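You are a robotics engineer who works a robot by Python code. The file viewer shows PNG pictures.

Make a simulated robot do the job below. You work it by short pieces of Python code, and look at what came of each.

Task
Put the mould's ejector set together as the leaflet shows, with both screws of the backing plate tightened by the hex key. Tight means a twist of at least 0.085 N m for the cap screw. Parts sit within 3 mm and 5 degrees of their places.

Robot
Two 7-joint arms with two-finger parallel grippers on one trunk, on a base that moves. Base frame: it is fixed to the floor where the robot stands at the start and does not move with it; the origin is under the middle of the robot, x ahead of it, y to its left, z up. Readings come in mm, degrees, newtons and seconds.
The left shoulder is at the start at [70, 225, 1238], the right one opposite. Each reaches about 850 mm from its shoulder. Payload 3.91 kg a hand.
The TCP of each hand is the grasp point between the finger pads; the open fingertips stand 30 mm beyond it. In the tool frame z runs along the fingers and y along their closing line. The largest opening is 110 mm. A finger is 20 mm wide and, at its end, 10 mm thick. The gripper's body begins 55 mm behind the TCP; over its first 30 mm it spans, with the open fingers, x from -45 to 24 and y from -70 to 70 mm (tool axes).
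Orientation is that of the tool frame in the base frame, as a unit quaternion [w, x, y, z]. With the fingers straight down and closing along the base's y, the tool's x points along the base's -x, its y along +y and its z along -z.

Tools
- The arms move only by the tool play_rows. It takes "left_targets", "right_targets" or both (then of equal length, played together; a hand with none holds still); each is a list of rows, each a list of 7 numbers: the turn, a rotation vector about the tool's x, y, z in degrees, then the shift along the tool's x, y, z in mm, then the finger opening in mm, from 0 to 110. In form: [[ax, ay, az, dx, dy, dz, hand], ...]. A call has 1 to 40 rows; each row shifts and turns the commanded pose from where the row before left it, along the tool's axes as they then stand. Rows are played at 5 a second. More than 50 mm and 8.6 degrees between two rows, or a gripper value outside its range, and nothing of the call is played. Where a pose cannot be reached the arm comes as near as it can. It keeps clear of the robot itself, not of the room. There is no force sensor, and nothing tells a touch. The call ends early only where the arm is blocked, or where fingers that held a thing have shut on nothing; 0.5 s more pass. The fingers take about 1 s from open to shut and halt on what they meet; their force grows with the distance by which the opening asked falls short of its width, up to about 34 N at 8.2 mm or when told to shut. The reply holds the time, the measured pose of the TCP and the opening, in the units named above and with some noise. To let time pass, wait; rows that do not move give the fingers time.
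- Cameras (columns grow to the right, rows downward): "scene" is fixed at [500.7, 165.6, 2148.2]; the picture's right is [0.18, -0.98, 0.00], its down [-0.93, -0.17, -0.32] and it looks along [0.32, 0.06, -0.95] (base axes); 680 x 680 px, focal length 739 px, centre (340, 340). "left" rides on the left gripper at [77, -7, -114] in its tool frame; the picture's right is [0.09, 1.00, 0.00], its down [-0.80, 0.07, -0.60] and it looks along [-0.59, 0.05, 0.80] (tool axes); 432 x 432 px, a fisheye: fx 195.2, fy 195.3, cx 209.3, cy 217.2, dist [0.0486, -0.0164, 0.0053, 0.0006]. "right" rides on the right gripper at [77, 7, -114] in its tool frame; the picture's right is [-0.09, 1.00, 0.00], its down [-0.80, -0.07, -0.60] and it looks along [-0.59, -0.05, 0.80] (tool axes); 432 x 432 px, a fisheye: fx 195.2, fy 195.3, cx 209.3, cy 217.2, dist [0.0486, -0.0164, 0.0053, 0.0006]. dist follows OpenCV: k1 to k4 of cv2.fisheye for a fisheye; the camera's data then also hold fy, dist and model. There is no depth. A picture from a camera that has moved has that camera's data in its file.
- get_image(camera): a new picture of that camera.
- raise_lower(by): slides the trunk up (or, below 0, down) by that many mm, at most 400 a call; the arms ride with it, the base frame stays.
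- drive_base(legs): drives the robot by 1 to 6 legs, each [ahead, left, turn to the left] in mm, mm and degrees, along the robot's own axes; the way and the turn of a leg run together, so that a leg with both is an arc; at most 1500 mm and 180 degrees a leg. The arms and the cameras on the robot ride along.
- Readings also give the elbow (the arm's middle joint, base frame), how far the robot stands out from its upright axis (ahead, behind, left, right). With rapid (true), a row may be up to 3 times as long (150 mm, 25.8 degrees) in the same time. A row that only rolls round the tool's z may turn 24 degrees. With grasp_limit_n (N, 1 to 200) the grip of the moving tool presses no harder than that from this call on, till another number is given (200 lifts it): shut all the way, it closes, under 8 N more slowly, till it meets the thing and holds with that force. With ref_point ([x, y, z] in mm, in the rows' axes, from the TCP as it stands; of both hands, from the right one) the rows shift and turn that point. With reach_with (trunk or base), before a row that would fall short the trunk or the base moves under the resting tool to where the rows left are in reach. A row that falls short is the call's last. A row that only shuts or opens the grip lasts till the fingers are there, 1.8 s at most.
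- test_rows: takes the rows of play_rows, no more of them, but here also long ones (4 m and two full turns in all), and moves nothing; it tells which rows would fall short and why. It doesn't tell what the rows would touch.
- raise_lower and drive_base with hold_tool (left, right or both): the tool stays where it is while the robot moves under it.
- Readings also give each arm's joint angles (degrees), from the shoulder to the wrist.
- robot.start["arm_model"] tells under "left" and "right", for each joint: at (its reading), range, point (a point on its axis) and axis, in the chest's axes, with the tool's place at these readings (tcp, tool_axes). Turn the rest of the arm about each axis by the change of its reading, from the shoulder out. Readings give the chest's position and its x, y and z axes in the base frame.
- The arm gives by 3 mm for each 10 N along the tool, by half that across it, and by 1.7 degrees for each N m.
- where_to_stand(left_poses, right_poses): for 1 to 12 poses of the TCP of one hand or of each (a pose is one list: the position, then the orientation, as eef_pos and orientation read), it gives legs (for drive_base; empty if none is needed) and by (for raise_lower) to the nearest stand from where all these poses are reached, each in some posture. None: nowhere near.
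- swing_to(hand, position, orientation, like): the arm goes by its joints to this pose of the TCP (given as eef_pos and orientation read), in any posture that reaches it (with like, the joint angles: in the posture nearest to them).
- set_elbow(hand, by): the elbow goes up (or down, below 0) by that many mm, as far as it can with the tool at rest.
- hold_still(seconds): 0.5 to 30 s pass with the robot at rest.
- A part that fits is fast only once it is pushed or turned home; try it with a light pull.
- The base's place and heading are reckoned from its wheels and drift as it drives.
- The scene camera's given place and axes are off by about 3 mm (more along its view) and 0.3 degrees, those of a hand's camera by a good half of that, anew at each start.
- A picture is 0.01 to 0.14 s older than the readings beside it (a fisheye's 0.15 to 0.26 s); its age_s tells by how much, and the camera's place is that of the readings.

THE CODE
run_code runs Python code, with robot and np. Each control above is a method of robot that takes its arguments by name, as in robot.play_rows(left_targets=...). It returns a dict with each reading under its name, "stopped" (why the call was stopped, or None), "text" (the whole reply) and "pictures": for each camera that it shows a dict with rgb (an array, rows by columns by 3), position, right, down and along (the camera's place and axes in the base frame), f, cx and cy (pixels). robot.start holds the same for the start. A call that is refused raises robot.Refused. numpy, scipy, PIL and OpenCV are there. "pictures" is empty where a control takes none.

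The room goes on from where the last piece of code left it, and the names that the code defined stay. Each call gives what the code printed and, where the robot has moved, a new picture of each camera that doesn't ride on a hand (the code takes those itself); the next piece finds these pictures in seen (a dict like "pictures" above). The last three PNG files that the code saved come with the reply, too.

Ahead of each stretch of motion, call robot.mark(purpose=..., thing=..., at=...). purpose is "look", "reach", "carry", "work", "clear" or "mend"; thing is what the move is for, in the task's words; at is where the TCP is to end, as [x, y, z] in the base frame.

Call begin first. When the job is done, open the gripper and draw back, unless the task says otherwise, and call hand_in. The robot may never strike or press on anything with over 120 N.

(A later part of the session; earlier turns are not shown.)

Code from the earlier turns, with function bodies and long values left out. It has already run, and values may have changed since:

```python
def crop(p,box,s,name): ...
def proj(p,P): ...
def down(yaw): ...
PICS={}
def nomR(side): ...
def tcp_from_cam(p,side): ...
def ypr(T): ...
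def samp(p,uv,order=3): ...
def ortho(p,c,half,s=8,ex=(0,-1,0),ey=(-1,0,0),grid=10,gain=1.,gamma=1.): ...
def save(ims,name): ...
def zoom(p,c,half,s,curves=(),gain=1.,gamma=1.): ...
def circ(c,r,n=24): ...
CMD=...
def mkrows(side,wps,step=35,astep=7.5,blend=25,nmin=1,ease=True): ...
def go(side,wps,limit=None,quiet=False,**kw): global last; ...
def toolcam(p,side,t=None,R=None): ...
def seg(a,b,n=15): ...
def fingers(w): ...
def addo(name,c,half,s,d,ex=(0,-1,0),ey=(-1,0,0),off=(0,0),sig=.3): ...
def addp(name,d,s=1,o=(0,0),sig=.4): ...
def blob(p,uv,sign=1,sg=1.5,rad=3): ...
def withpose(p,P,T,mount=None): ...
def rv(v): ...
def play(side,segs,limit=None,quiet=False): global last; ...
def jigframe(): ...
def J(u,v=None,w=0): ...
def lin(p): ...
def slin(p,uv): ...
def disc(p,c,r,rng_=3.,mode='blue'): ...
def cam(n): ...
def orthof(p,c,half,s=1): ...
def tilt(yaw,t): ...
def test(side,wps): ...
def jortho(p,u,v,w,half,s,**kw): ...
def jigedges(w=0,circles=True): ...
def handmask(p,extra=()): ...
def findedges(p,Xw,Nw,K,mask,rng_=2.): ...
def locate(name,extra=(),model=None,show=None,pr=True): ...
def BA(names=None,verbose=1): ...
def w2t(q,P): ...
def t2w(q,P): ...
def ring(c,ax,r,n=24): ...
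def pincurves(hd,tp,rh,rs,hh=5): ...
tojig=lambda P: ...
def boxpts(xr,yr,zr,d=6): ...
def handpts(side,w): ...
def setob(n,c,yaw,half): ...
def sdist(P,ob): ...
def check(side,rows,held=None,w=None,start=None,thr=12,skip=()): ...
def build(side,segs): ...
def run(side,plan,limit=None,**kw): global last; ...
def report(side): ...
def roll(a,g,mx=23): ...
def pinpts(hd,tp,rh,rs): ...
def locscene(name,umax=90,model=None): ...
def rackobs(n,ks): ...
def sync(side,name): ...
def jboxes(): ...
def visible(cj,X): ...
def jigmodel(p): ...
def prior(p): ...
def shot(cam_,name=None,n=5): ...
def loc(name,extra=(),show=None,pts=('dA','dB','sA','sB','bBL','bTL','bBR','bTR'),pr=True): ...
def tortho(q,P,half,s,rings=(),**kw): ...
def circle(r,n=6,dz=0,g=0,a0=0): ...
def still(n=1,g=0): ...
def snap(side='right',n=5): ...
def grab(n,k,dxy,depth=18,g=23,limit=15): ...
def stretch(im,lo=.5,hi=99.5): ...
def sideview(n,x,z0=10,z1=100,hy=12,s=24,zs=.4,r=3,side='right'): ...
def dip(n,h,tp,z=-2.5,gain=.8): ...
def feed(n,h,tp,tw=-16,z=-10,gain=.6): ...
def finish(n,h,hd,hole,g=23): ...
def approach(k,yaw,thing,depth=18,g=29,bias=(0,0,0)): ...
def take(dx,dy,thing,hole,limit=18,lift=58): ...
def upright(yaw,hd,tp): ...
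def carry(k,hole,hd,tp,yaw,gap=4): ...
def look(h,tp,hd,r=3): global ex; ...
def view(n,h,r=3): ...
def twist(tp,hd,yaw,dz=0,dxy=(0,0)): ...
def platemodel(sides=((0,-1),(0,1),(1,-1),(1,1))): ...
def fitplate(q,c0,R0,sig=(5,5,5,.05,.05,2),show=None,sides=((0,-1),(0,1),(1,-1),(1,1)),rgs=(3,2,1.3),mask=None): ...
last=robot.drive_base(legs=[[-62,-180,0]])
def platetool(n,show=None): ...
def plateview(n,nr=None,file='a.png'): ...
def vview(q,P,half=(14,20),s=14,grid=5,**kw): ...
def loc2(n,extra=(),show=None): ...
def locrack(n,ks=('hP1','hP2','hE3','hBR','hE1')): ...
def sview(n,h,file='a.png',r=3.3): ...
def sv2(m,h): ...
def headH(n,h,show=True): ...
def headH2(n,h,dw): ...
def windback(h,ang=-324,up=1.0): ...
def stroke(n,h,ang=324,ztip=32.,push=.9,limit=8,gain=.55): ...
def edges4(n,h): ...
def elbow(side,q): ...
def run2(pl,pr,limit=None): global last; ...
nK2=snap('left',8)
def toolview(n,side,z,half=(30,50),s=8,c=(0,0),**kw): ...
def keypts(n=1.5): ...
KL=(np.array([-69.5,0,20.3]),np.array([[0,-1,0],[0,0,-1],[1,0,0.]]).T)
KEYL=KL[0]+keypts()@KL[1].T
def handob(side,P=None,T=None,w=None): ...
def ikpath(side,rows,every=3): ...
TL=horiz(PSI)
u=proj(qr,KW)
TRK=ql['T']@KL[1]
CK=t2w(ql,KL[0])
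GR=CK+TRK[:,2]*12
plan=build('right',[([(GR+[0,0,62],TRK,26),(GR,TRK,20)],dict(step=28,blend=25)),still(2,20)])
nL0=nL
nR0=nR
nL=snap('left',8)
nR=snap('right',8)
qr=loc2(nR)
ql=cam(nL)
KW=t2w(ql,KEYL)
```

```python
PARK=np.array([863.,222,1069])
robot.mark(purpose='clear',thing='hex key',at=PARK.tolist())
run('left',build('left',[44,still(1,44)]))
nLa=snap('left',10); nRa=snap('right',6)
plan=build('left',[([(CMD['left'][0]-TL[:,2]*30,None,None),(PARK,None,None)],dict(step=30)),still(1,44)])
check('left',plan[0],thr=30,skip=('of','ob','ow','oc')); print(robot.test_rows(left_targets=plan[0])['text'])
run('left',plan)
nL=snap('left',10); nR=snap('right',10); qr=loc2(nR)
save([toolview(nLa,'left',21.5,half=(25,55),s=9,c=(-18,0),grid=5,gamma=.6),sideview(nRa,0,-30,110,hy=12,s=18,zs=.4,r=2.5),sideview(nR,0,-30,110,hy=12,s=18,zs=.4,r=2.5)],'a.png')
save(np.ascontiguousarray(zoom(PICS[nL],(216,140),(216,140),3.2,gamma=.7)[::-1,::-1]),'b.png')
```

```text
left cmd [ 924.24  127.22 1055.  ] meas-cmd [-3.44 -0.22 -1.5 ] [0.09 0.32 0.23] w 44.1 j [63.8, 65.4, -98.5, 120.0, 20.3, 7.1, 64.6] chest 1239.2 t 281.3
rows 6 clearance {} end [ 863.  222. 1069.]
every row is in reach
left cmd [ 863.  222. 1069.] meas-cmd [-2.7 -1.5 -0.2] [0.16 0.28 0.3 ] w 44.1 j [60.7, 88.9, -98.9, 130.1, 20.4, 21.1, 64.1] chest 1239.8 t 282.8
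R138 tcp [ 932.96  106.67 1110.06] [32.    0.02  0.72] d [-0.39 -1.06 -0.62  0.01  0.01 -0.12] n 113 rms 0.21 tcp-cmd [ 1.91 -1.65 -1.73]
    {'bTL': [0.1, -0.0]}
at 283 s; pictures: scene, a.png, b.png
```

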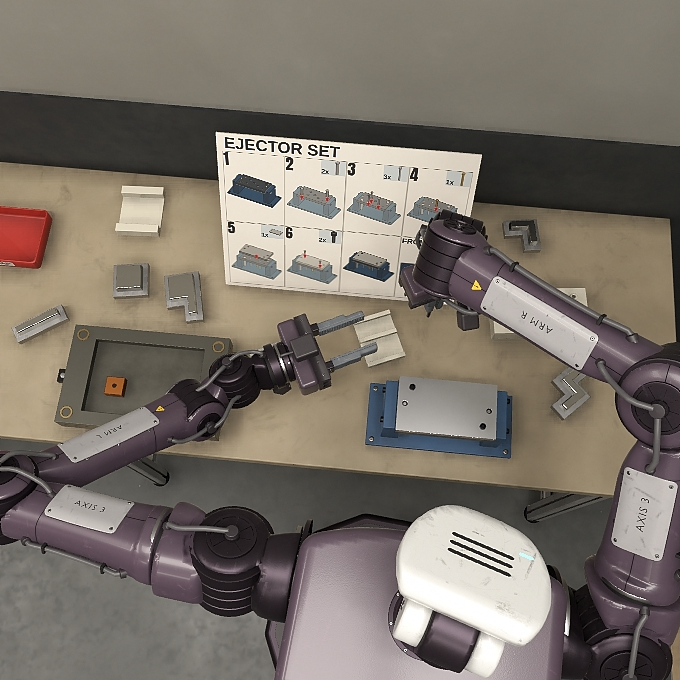

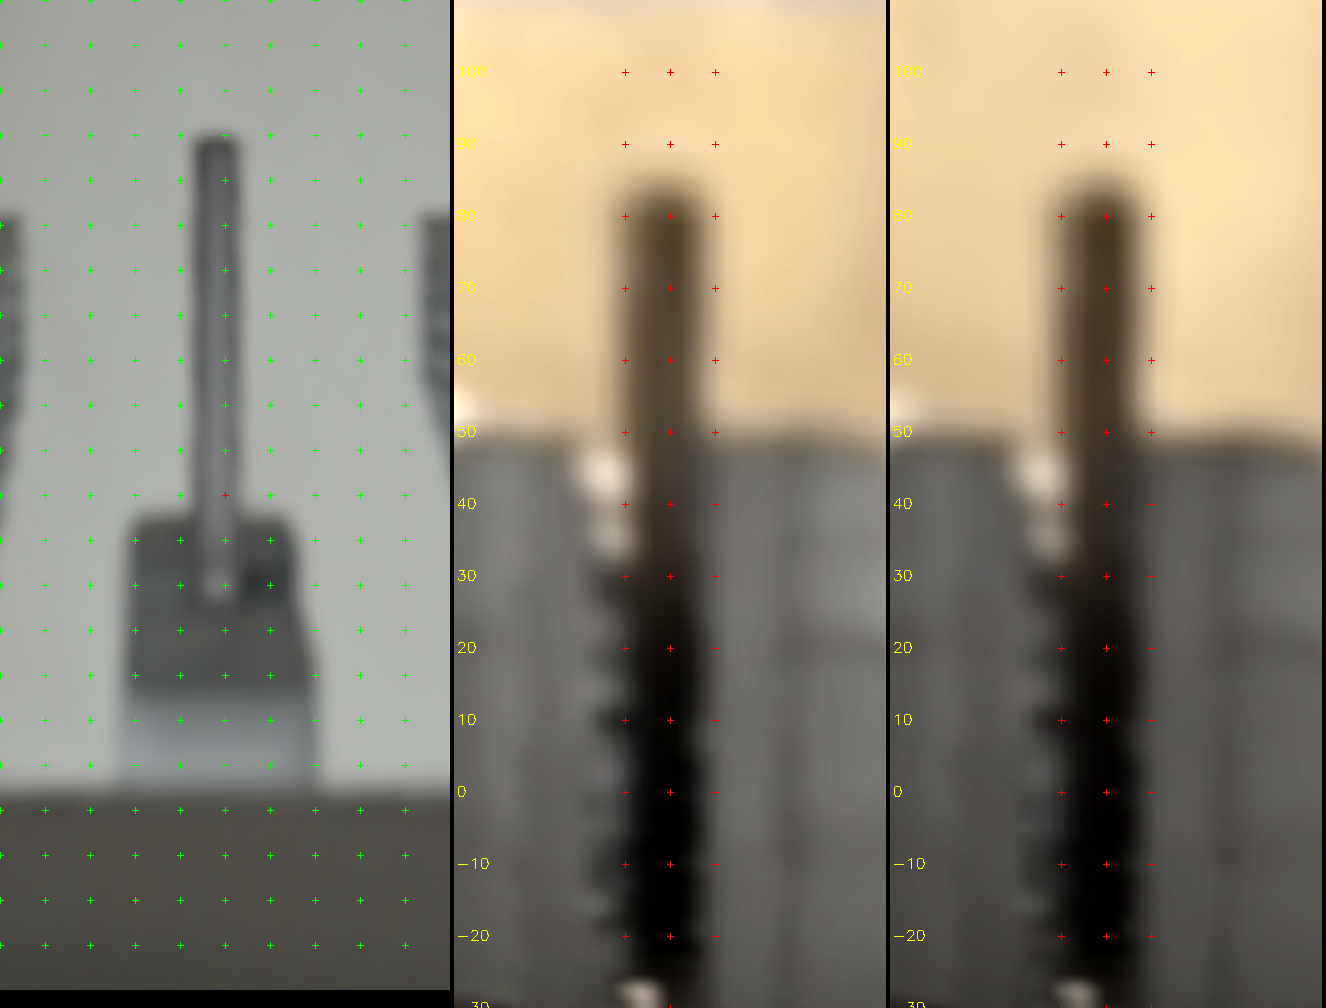

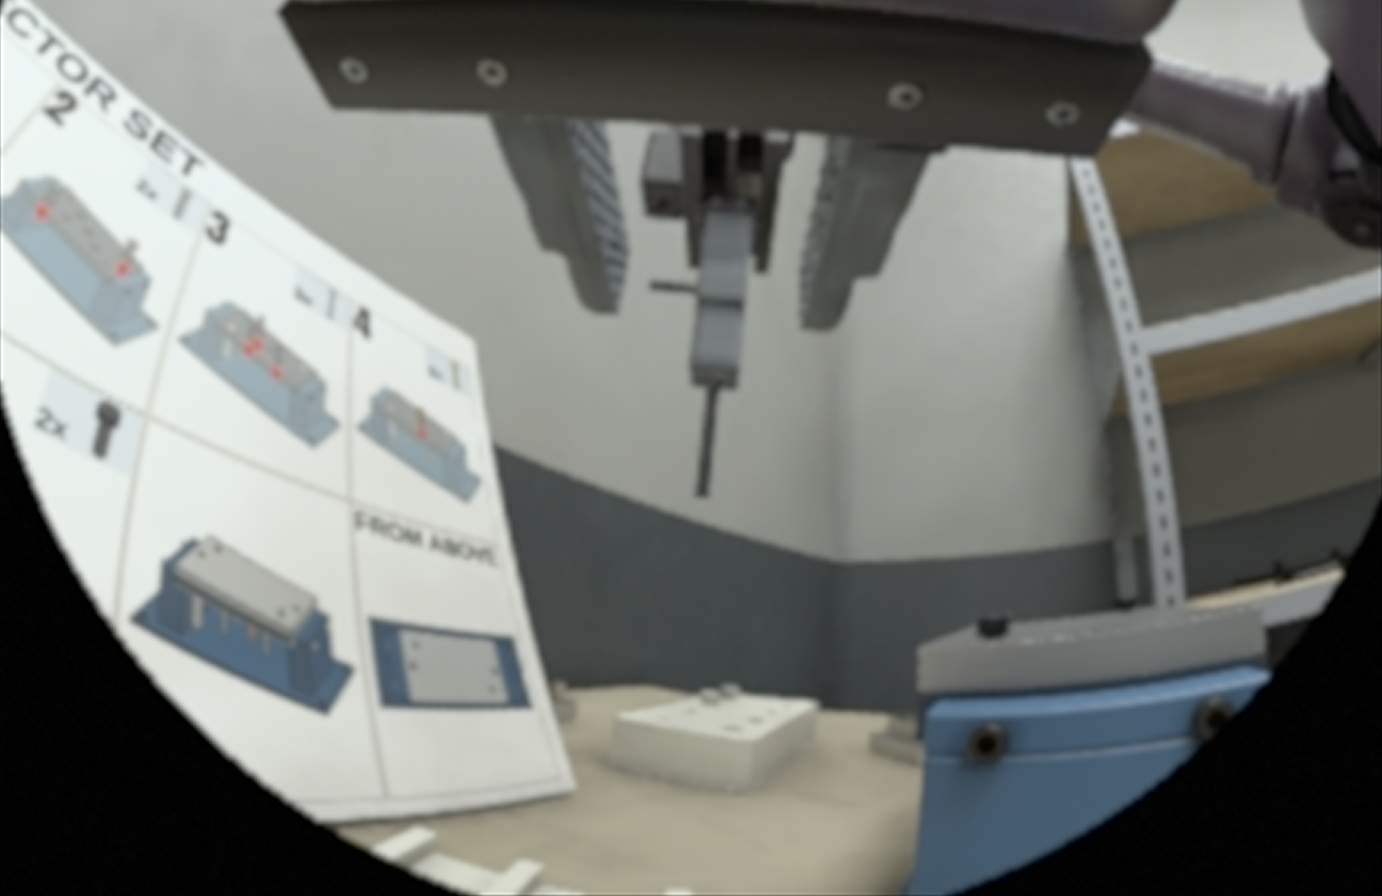

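```python
ql=cam(nL); handob('left',ql['tcp'],ql['T'],44)
KT=np.array([-.2,-.45,79.3]); KEYR=keypts()+[-.2,0,KT[2]-92.8]
KEX=[np.vstack(pincurves(np.array([0,0,20.]),KT+[0,0,3],7,8))]
sync('right',nR)
h=J('sA',18.4); T1=down(-30); Ph=h+[0,0,7]-T1@KT
plan=build('right',[roll(-208,0,24),([(Ph+[8,0,26],down(-38),None),(Ph,T1,None)],dict(step=20,astep=8.3,blend=20)),still(2)])
o=check('right',plan[0],held=KEYR,w=5,thr=40); assert all(v[0]>5 for v in o.values())
o=check('right',build('right',[roll(330,0,8)])[0],held=KEYR,w=5,thr=40,start=(Ph-[0,0,10],T1),skip=('jig','supp','bplate','scA','dA'))
print(robot.test_rows(right_targets=plan[0])['text'])
robot.mark(purpose='carry',thing='hex key',at=(Ph-[0,0,10]).tolist())
run('right',plan)
def keylook(h,file='a.png',half=(16,30)):
    global nL,nR
    nL=snap('left',12); nR=snap('right',8); q=loc2(nR,KEX); d=t2w(q,KT)-h; print('tip-socket',d,'socket in tool',w2t(q,h))
    save([sv2(nR,h),stretch(vview(cam(nL),h+[0,0,12],half,13,grid=0,gamma=.5)),vview(cam(nL),h+[0,0,3],(10,13),30,grid=2,gain=2.6)],file); return d
d=keylook(h)
```

```text
rows 25 clearance {('held', 'scA'): (6.9, 22), ('held', 'bplate'): (13.4, 22), ('held', 'jig'): (26.3, 24), ('held', 'supp'): (27.3, 24), ('held', 'dA'): (30.6, 22)} end [ 824.46  112.2  1074.25]
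rows 43 clearance {('body', 'of'): (40.0, 42), ('held', 'of'): (34.4, 33)} end [ 824.46  112.2  1064.25]
every row is in reach
right cmd [ 824.46  112.2  1074.25] meas-cmd [-4.36  3.5   0.75] [-0.11  0.03 -0.13] w 4.2 j [148.1, -3.3, -129.0, 109.0, -31.4, 42.8, -124.9] chest 1239.3 t 288.0
R140 tcp [ 821.17  114.64 1075.75] [-29.99   0.02  -0.06] d [ 0.27 -1.12  0.37  0.   -0.02  0.05] n 21 rms 0.25 tcp-cmd [-3.28  2.44  1.5 ]
    {'bBL': [0.3, 0.1], 'bTL': [0.2, 0.5]}
tip-socket [-3.35  2.38  8.5 ] socket in tool [-4.3  -0.83 87.8 ]
at 288 s; pictures: scene, a.png
```

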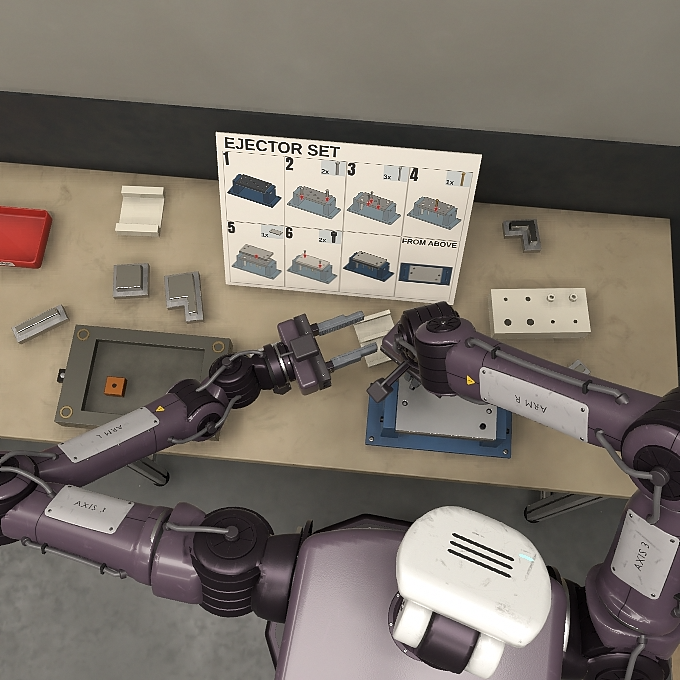

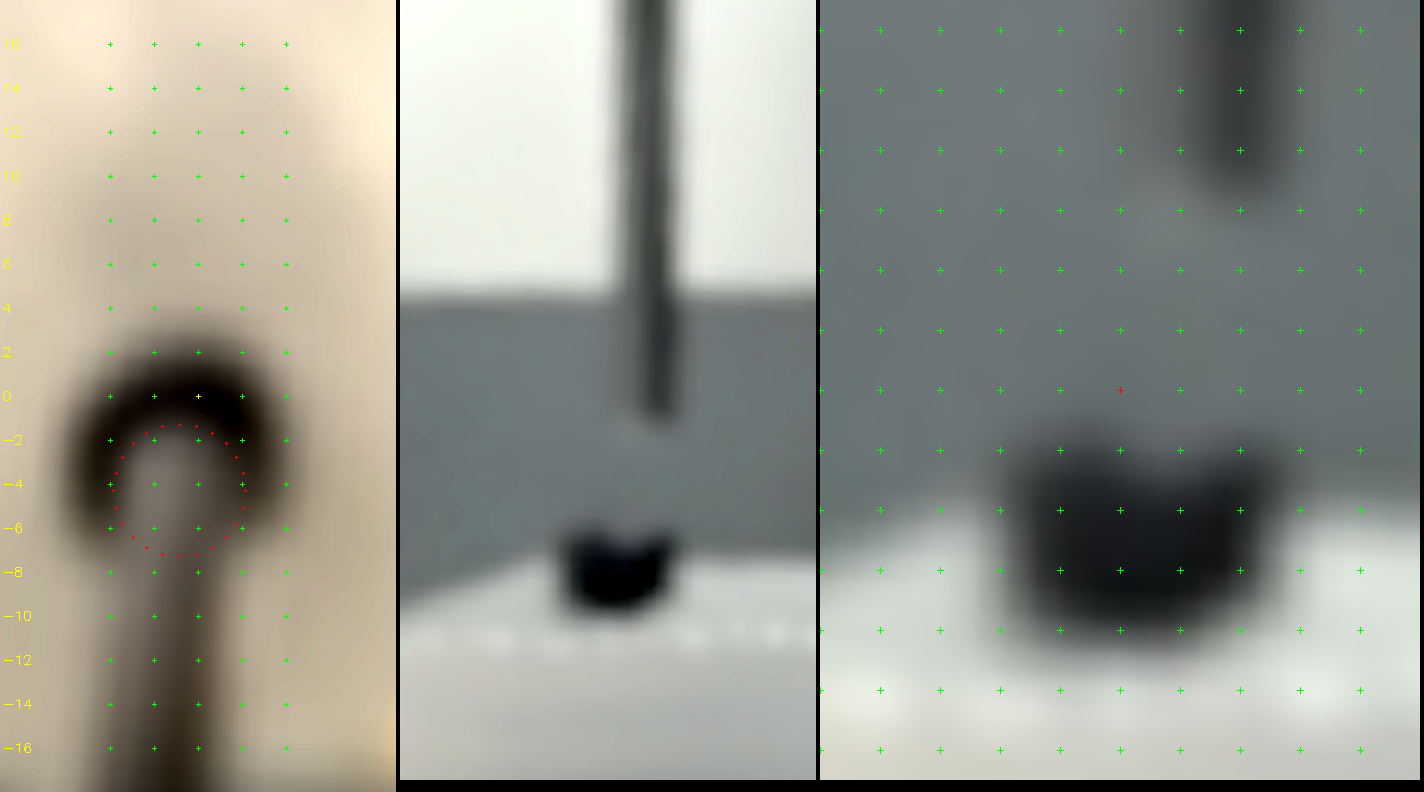

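```python
def mv(d,rest=2,n=1):
    P,T,_=CMD['right']; e=T.T@np.array(d,float)/n; run('right',build('right',[('rows',[[0,0,0,*e,0]]*n)]+([still(rest)] if rest else [])))
def prof(q,P,e,s,band=(0,),up=(0,0,1.)):
    return np.mean([slin(q,proj(q,np.asarray(P)+s[:,None]*e+np.array(up)*b)).sum(1) for b in band],0)
def darkmid(v,s):
    g=np.gradient(v); i=v.argmin(); a=g[:i].argmin(); b=i+g[i:].argmax(); return (s[a]+s[b])/2,s[b]-s[a]
def sidemeas(n,h):
    q=cam(n); d=(h-q['position'])*[1,1,0]; d/=np.linalg.norm(d); e=np.cross(d,[0,0,1.]); s=np.arange(-9,9,.02)
    ks=[darkmid(prof(q,h+[0,0,z],e,s,(-2,-1,0,1,2)),s) for z in (26,32,38,43)]
    hs=[darkmid(prof(q,h+[0,0,z],e,s),s) for z in (0,-1,-2.5)]
    print(n,'e',e,'key',np.round(ks,2).tolist(),'head',np.round(hs,2).tolist())
def topmeas(n,h):
    q=cam(n); c=w2t(q,h); s=np.arange(-8,8,.02); ey=q['T'][:,1]
    print('head y',np.round([darkmid(prof(q,t2w(q,[c[0]+x,0,c[2]]),ey,s),s) for x in (3.5,4.5,5.5)],2).tolist(),'key y',np.round([darkmid(prof(q,t2w(q,[0,0,z]),ey,s[150:-150]),s[150:-150]) for z in (55,60,65)],2).tolist())
sidemeas(nL,h); topmeas(nR,h)
mv([2.45,-1.95,-5]); d=keylook(h); sidemeas(nL,h); topmeas(nR,h)
```

```text
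L139 e [-0.99 -0.15  0.  ] key [[3.04, 5.64], [3.0, 5.4], [2.94, 5.6], [3.01, 5.66]] head [[0.8, 9.84], [0.76, 9.92], [0.7, 9.96]]
head y [[-1.02, 9.56], [-0.86, 8.76], [-0.82, 7.68]] key y [[-0.27, 5.02], [-0.38, 4.92], [-0.48, 5.04]]
right cmd [ 826.91  110.25 1069.25] meas-cmd [-2.41  2.05 -0.15] [-0.11  0.03 -0.27] w 4.2 j [147.4, -3.4, -129.8, 108.8, -31.2, 42.2, -125.5] chest 1239.3 t 288.7
R142 tcp [ 824.73  111.82 1070.52] [-30.13   0.07  -0.09] d [-0.1  -0.35  0.47  0.02 -0.    0.02] n 22 rms 0.35 tcp-cmd [-2.18  1.57  1.28]
    {'bBL': [0.2, 0.1], 'bTL': [0.2, 0.5]}
tip-socket [ 0.12 -0.44  3.28] socket in tool [ 0.12 -0.12 82.58]
L141 e [-0.99 -0.15  0.  ] key [[-0.26, 5.56], [-0.25, 5.5], [-0.22, 5.4], [-0.29, 5.66]] head [[0.53, 9.66], [0.48, 10.0], [0.39, 9.98]]
head y [[0.14, 9.04], [0.27, 7.94], [0.26, 6.96]] key y [[-0.28, 5.12], [-0.39, 4.82], [-0.43, 4.86]]
at 289 s; pictures: scene, a.png
```

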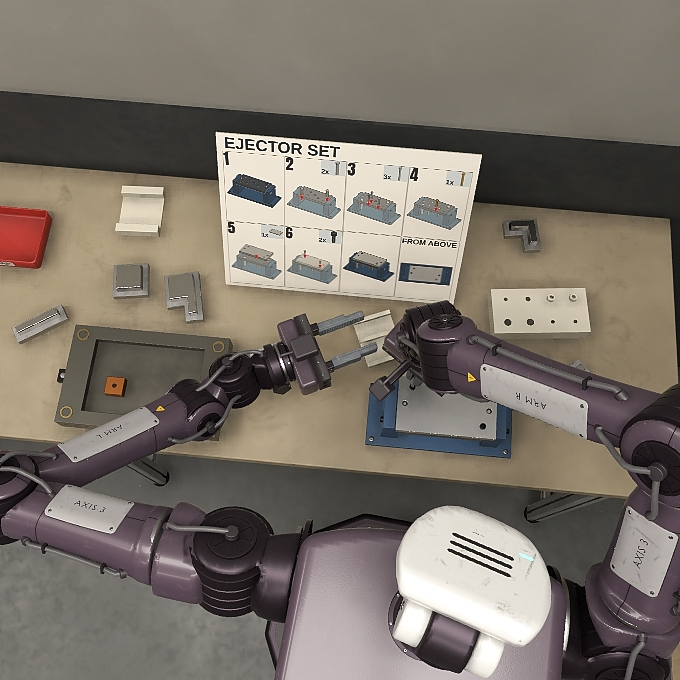

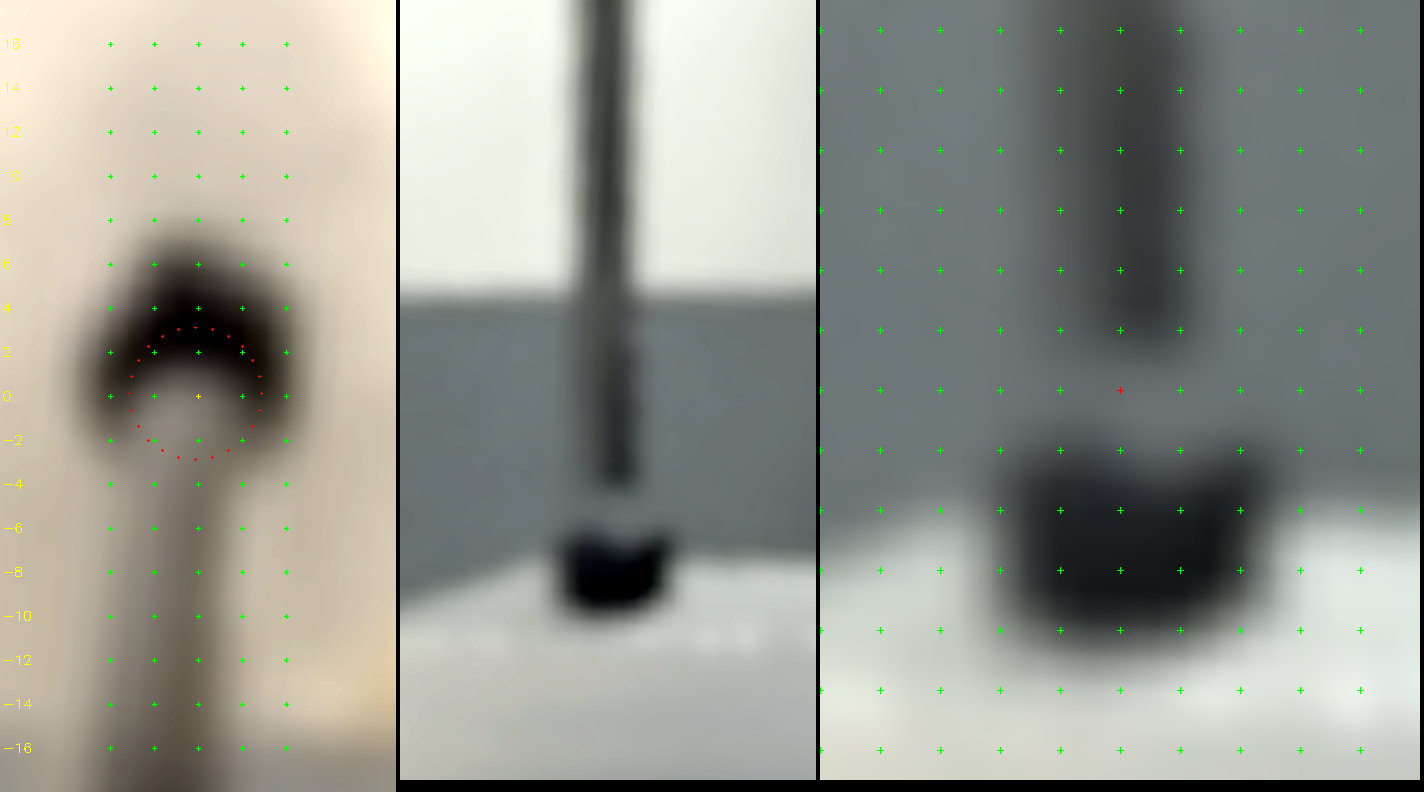

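```python
mv([-.7,.8,-2.0]); d=keylook(h); sidemeas(nL,h); topmeas(nR,h)
```

```text
right cmd [ 826.21  111.05 1067.25] meas-cmd [-1.71  2.15  0.25] [-0.11  0.03 -0.13] w 4.2 j [147.1, -3.7, -129.8, 108.6, -31.1, 41.9, -125.4] chest 1239.3 t 289.4
R144 tcp [ 824.75  112.87 1068.86] [-30.04   0.02  -0.11] d [-0.44 -0.47  0.54  0.02  0.    0.01] n 22 rms 0.25 tcp-cmd [-1.46  1.82  1.61]
    {'bBL': [0.4, 0.1], 'bTL': [0.4, 0.2]}
tip-socket [0.19 0.55 1.61] socket in tool [-0.32 -1.02 80.91]
L143 e [-0.99 -0.15  0.  ] key [[-0.49, 5.46], [-0.53, 5.46], [-0.47, 5.58], [-0.53, 5.54]] head [[0.64, 9.92], [0.63, 9.9], [0.53, 9.98]]
head y [[-0.83, 9.18], [-0.45, 8.38], [-0.3, 7.92]] key y [[-0.37, 5.34], [-0.51, 4.9], [-0.61, 4.98]]
at 289 s; pictures: scene, a.png
```

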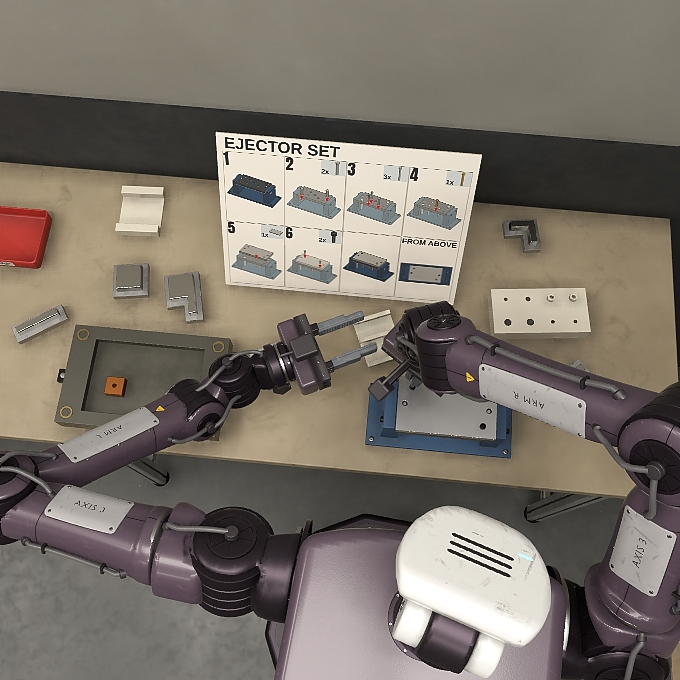

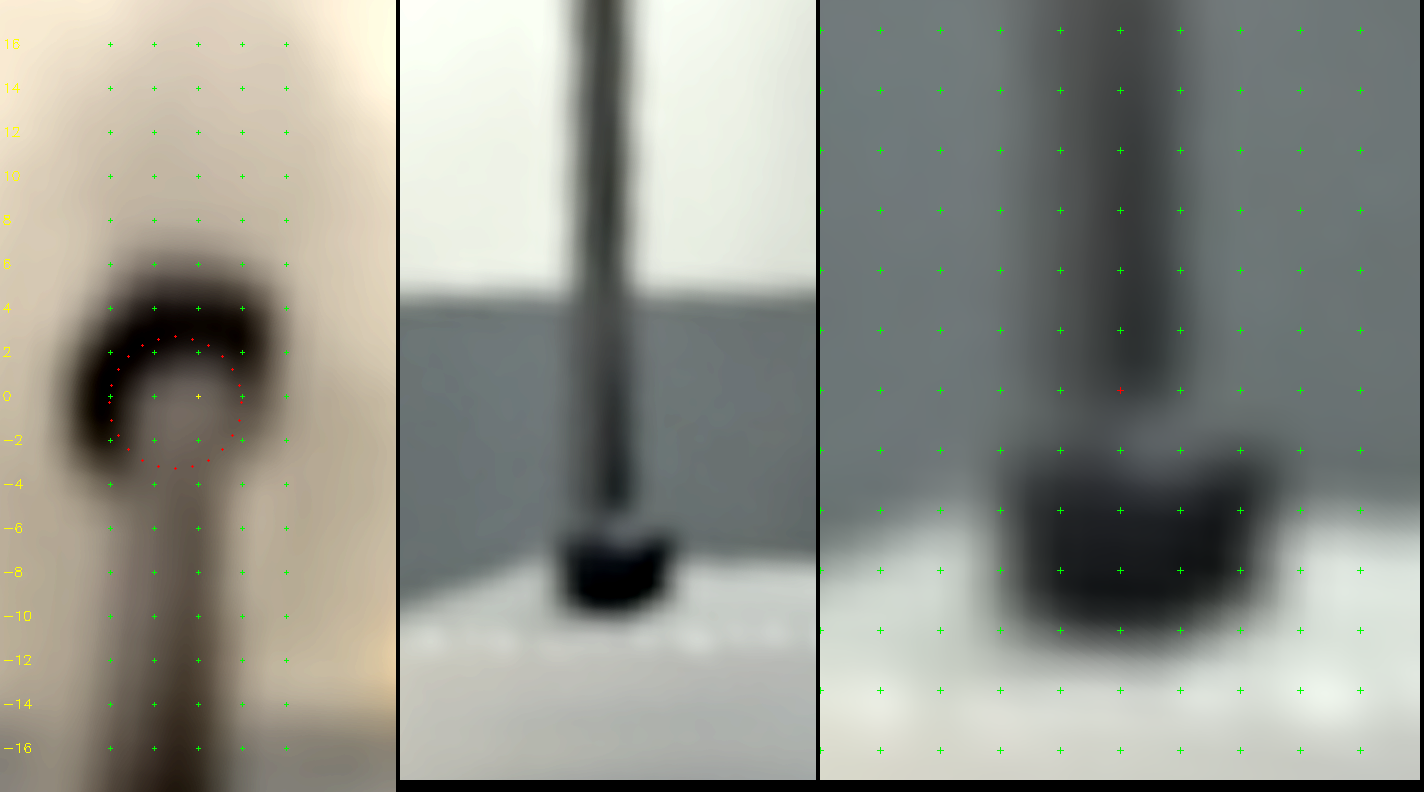

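```python
ql=cam(nL); c,R=jigframe()
def edge3(q,segs,rng_=2.5):
    X=[];U=[];N=[];I=[]
    for i,(a,b) in enumerate(segs):
        A,Bp=J(*a),J(*b); P=seg(A,Bp,int(np.linalg.norm(A-Bp))); uv=proj(q,P); t=proj(q,P+(Bp-A)*.01)-uv; n=np.stack([t[:,1],-t[:,0]],-1); n/=np.linalg.norm(n,axis=1)[:,None]
        s=np.arange(-rng_,rng_+.01,.05); Q=uv[:,None]+n[:,None]*s[None,:,None]; g=np.linalg.norm(slin(q,Q+n[:,None]*.5)-slin(q,Q-n[:,None]*.5),axis=-1); k=g.argmax(1)
        ok=(k>0)&(k<len(s)-1)&(np.hypot(*(uv-[209,217]).T)<218)
        X.append(P[ok]);U.append(Q[np.arange(len(k)),k][ok]);N.append(n[ok]);I.append(np.full(ok.sum(),i))
    return map(np.concatenate,(X,U,N,I))
LS=[((-80,45,1),(-80,45,10)),((-80,-45,1),(-80,-45,10)),((-99.8,40,-45),(-99.8,40,-8)),((-99.8,-38,-4),(-99.8,38,-4))]
X,U,N,I=edge3(ql,LS); e=((U-proj(ql,X))*N).sum(1)
for i in range(len(LS)): print(i,(I==i).sum(),np.median(e[I==i]).round(2),e[I==i].std().round(2),N[I==i].mean(0))
a=ortho(ql,J(-80,0,0),(60,35),12,ex=-R[:,1],ey=(0,0,-1),grid=5,gamma=.6); b=ortho(ql,J(-99.8,0,-29),(60,35),12,ex=-R[:,1],ey=(0,0,-1),grid=5,gamma=.6)
save(a,'a.png'); save(b,'b.png'); loc2(nR,KEX); crop(PICS[nR],(90,0,330,240),5,'c.png')
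```

```text
0 9 -0.55 0.12 [1.   0.03]
1 4 -0.68 0.1 [ 1.   -0.09]
2 35 -1.15 0.57 [1.   0.08]
3 61 -0.45 0.06 [-0.09 -0.99]
R144 tcp [ 824.75  112.87 1068.86] [-30.04   0.02  -0.11] d [-0.44 -0.47  0.54  0.02  0.    0.01] n 22 rms 0.25 tcp-cmd [-1.46  1.82  1.61]
    {'bBL': [0.4, 0.1], 'bTL': [0.4, 0.2]}
at 289 s; pictures: a.png, b.png, c.png
```

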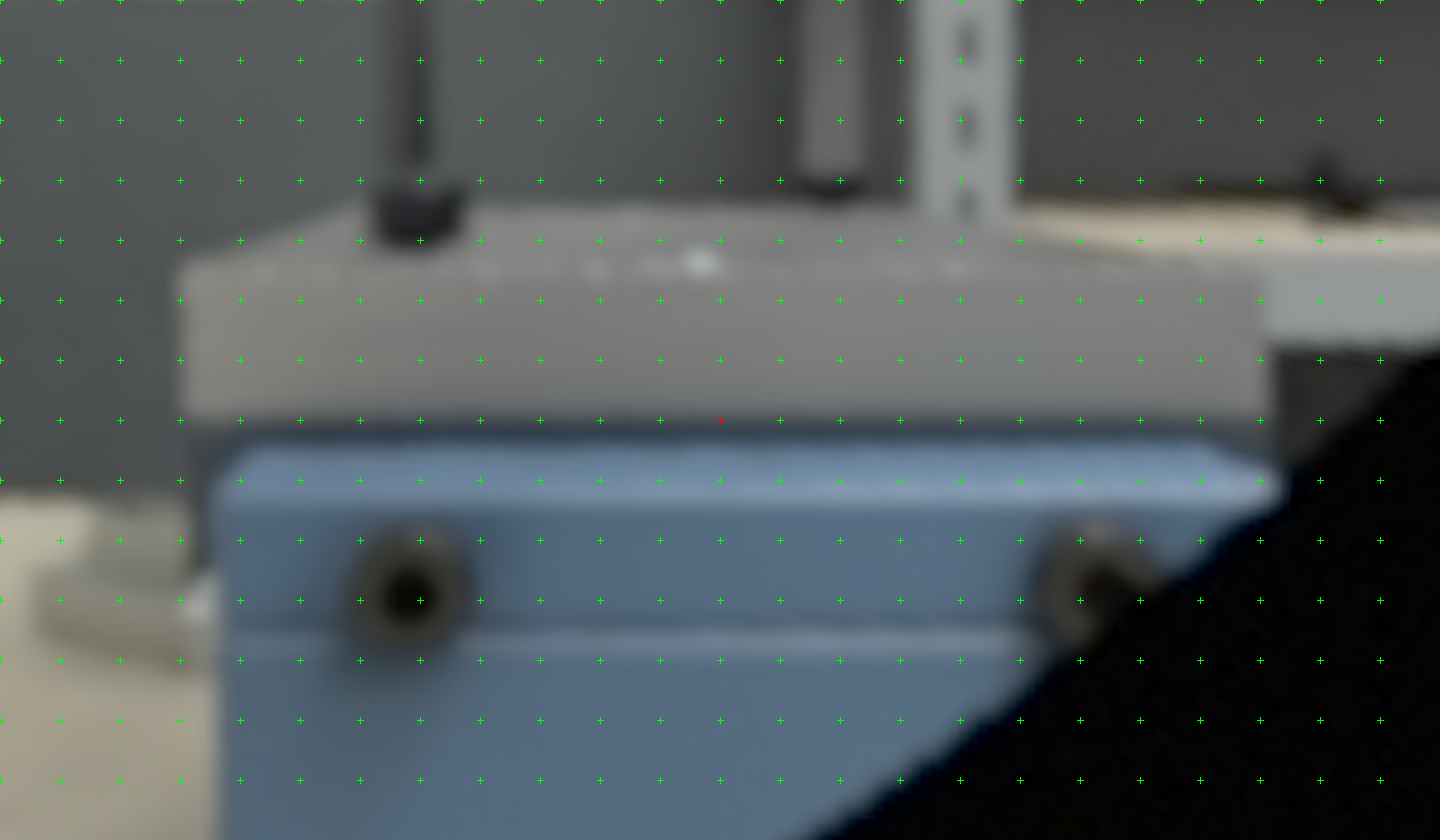

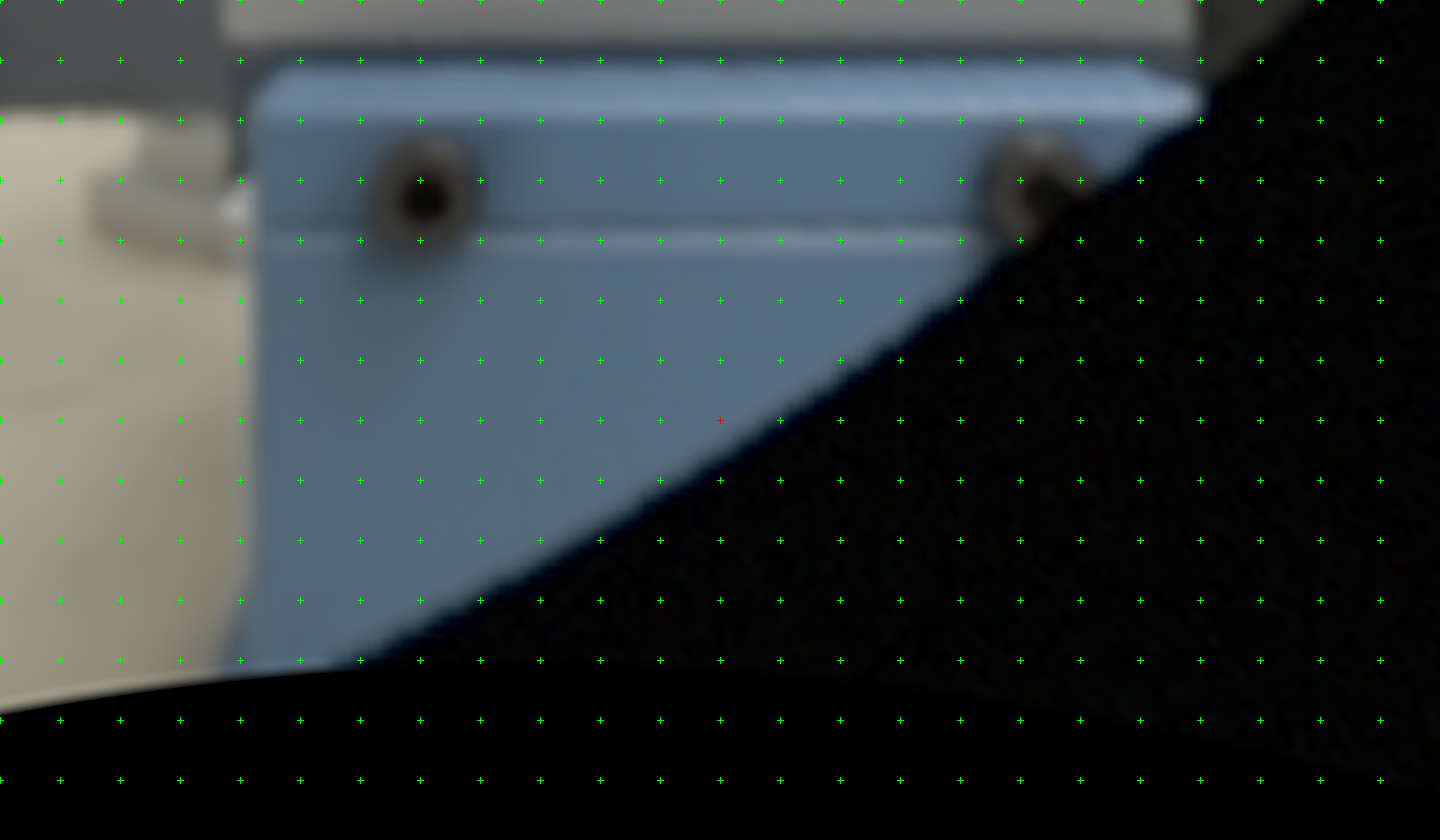

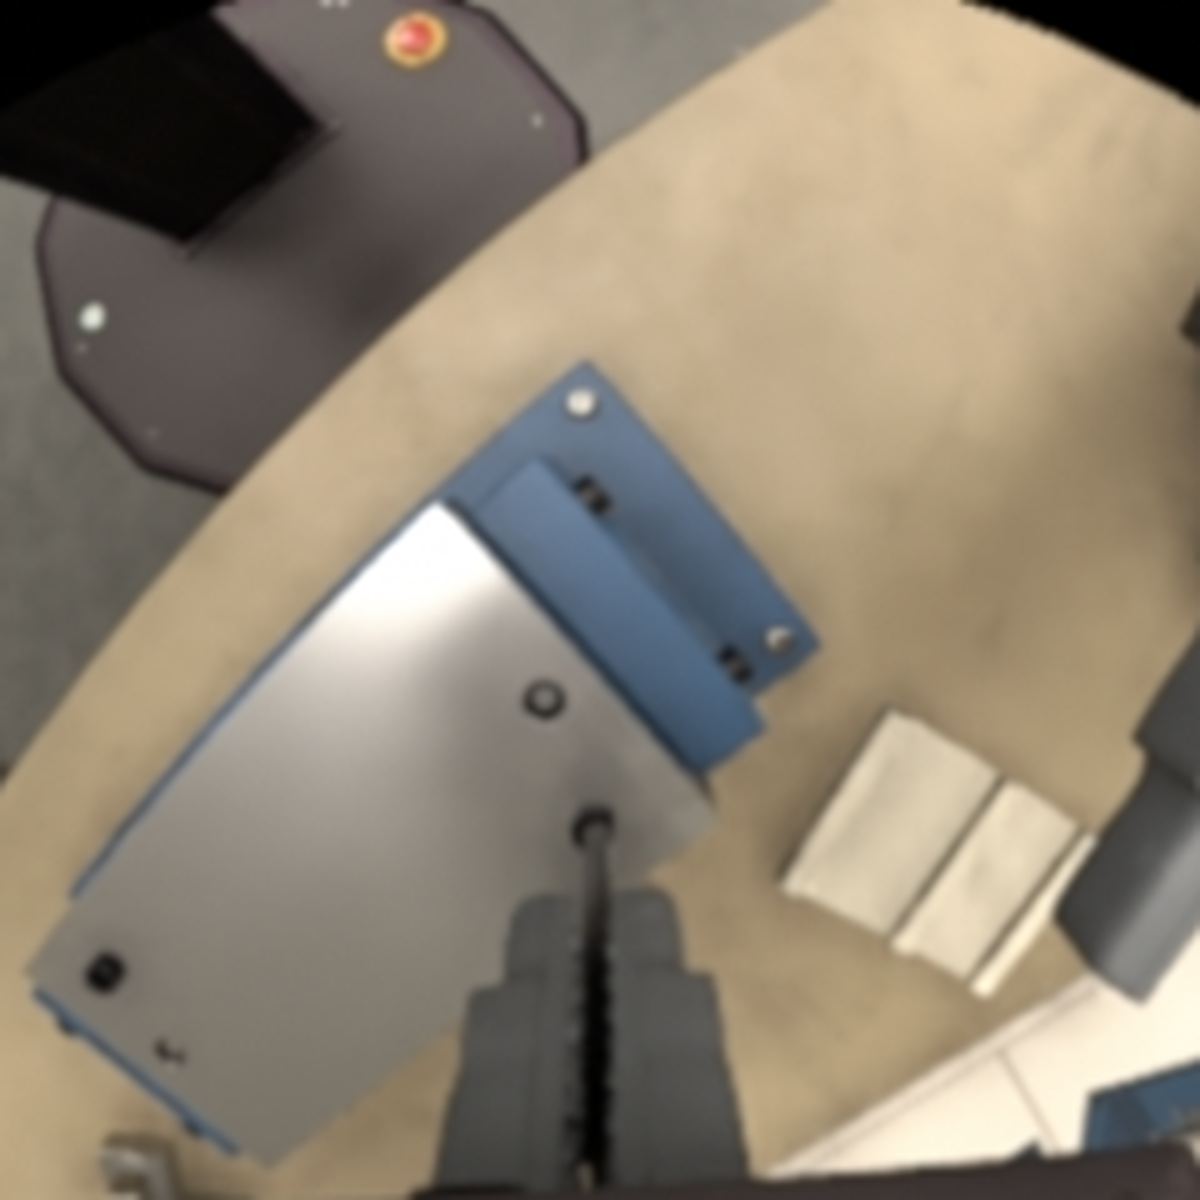

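```python
KT=np.array([-.7,-.55,79.9])
mv([-1.0,.05,-.3]); d=keylook(h); sidemeas(nL,h); topmeas(nR,h)
def fingerz(n,h):
    """height of the right fingertips over h, seen from the left camera"""
    q=cam(n); d=(h-q['position'])*[1,1,0]; d/=np.linalg.norm(d); e=np.cross(d,[0,0,1.]); s=np.arange(38,62,.02); out=[]
    for o in (-6.5,6.5):
        v=prof(q,h+e*o,np.array([0,0,1.]),s,(-1,-.5,0,.5,1),e); out.append(s[np.gradient(v).argmin()])
    X,U,N,I=edge3(q,LS[3:]); ref=np.median(((U-proj(q,X))*N).sum(1))
    print(n,'fingertip z',np.round(out,2),'ref px',round(ref,2),'corrected',round(np.mean(out)+ref*np.linalg.norm(h-q['position'])/205,2))
for m in ('L139','L141','L143',nL): fingerz(m,h)
```

```text
right cmd [ 825.21  111.1  1066.95] meas-cmd [-2.21  1.8  -0.35] [-0.14 -0.08 -0.13] w 4.2 j [147.1, -3.6, -129.7, 109.0, -31.1, 41.6, -125.2] chest 1239.3 t 290.1
R146 tcp [ 823.09  112.39 1067.61] [-30.1   -0.04  -0.07] d [-0.95 -0.73 -0.08  0.01  0.01 -0.02] n 19 rms 0.20 tcp-cmd [-2.11  1.28  0.66]
    {'bBL': [0.1, 0.1], 'bTL': [0.2, 0.2]}
tip-socket [-0.98 -0.27 -0.24] socket in tool [-1.41  0.17 79.66]
L145 e [-0.99 -0.15  0.  ] key [[1.39, 5.46], [1.45, 5.58], [1.47, 5.42], [1.42, 5.44]] head [[0.61, 9.86], [0.62, 9.76], [0.6, 9.92]]
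head y [[0.24, 9.2], [0.41, 8.54], [0.67, 7.38]] key y [[-0.32, 5.08], [-0.36, 4.88], [-0.48, 5.0]]
L139 fingertip z [58.7  56.64] ref px -0.6 corrected 57.07
L141 fingertip z [52.48 51.44] ref px -0.55 corrected 51.41
L143 fingertip z [50.76 49.84] ref px -0.45 corrected 49.85
L145 fingertip z [50.02 48.6 ] ref px -0.4 corrected 48.91
at 290 s; pictures: scene, a.png
```

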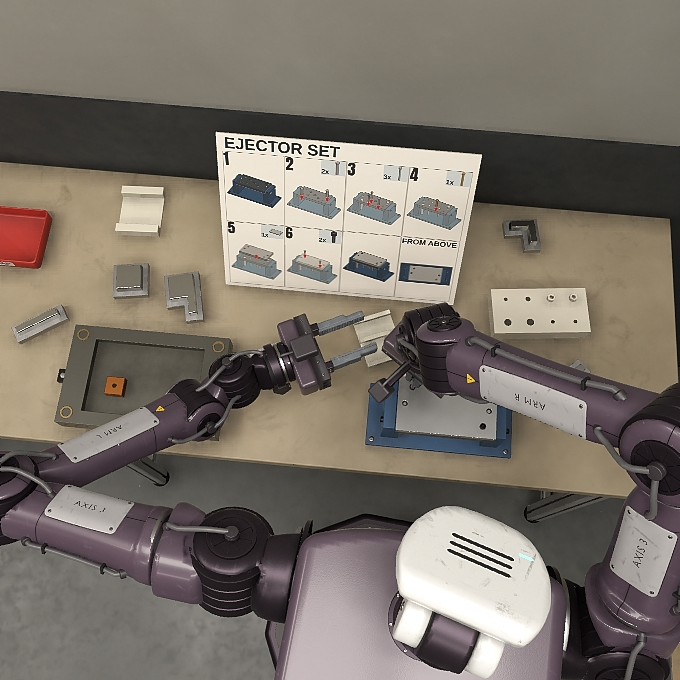

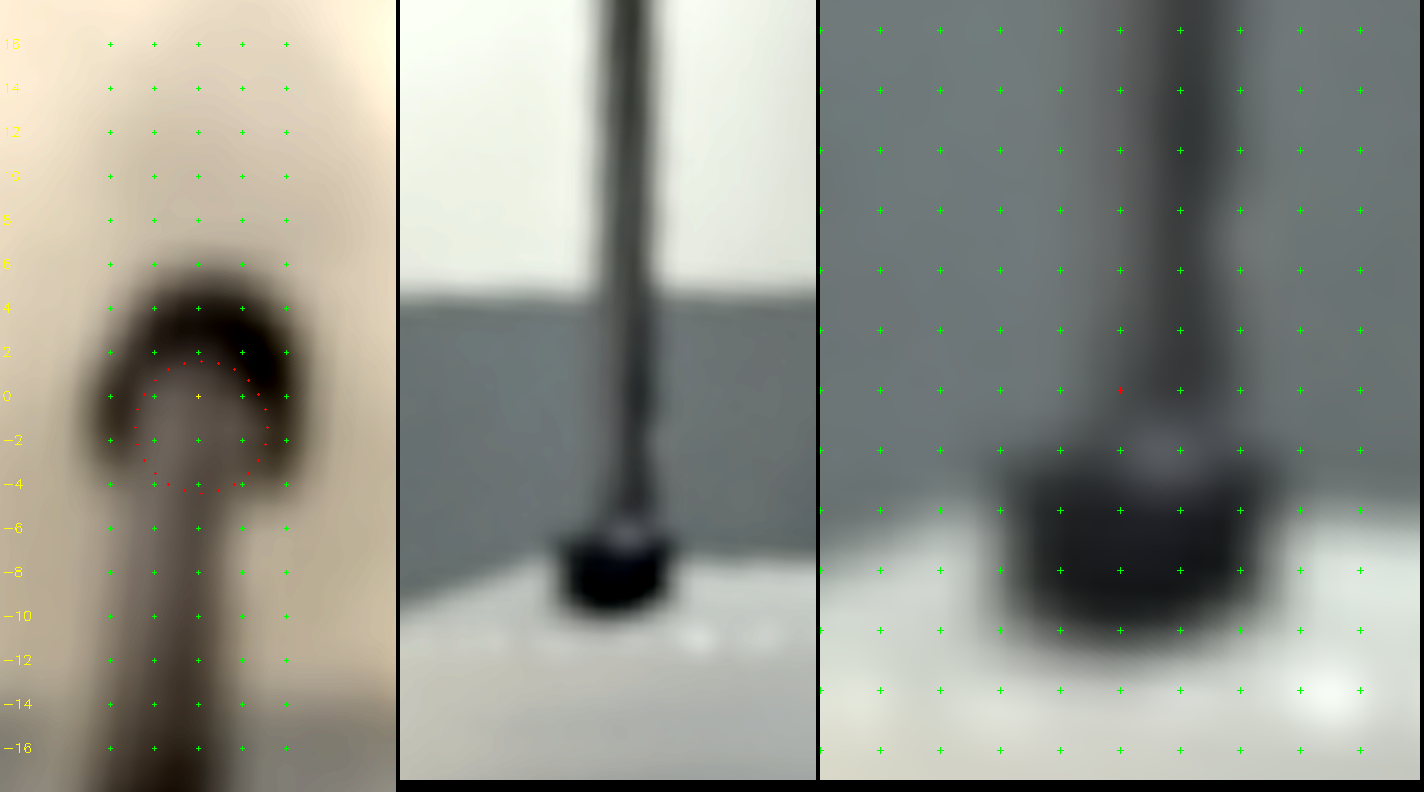

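```python
robot.mark(purpose='work',thing='hex key in first cap screw',at=(h+[0,0,77]).tolist())
P,T,_=CMD['right']; e=T.T@np.array([.65,.2,0])
run('right',build('right',[('rows',[[0,0,0,*e,0],[0,0,0,0,0,1,0],[0,0,0,0,0,1.3,0]]),still(2)]))
def kstate(h):
    d=keylook(h); sidemeas(nL,h); topmeas(nR,h); fingerz(nL,h)
kstate(h)
```

```text
right cmd [ 825.86  111.3  1064.65] meas-cmd [-2.86  1.5   0.35] [-0.25 -0.05 -0.27] w 4.2 j [146.9, -3.9, -129.8, 108.6, -31.2, 41.8, -125.3] chest 1239.4 t 291.2
R148 tcp [ 823.99  112.46 1066.56] [-30.13  -0.1   -0.22] d [-0.2  -0.61  0.32  0.02 -0.    0.  ] n 20 rms 0.22 tcp-cmd [-1.87  1.16  1.91]
    {'bBL': [0.4, -0.0], 'bTL': [0.2, 0.5]}
tip-socket [-0.12 -0.41 -1.28] socket in tool [-0.6  -0.14 78.61]
L147 e [-0.99 -0.15  0.  ] key [[0.52, 5.56], [0.55, 5.58], [0.62, 5.52], [0.59, 5.46]] head [[0.67, 9.78], [0.67, 9.82], [0.62, 9.96]]
head y [[0.01, 9.42], [0.29, 8.18], [0.08, 7.32]] key y [[-0.28, 5.04], [-0.49, 4.9], [-0.46, 4.8]]
L147 fingertip z [48.96 47.9 ] ref px -0.55 corrected 47.88
at 291 s; pictures: scene, a.png
```

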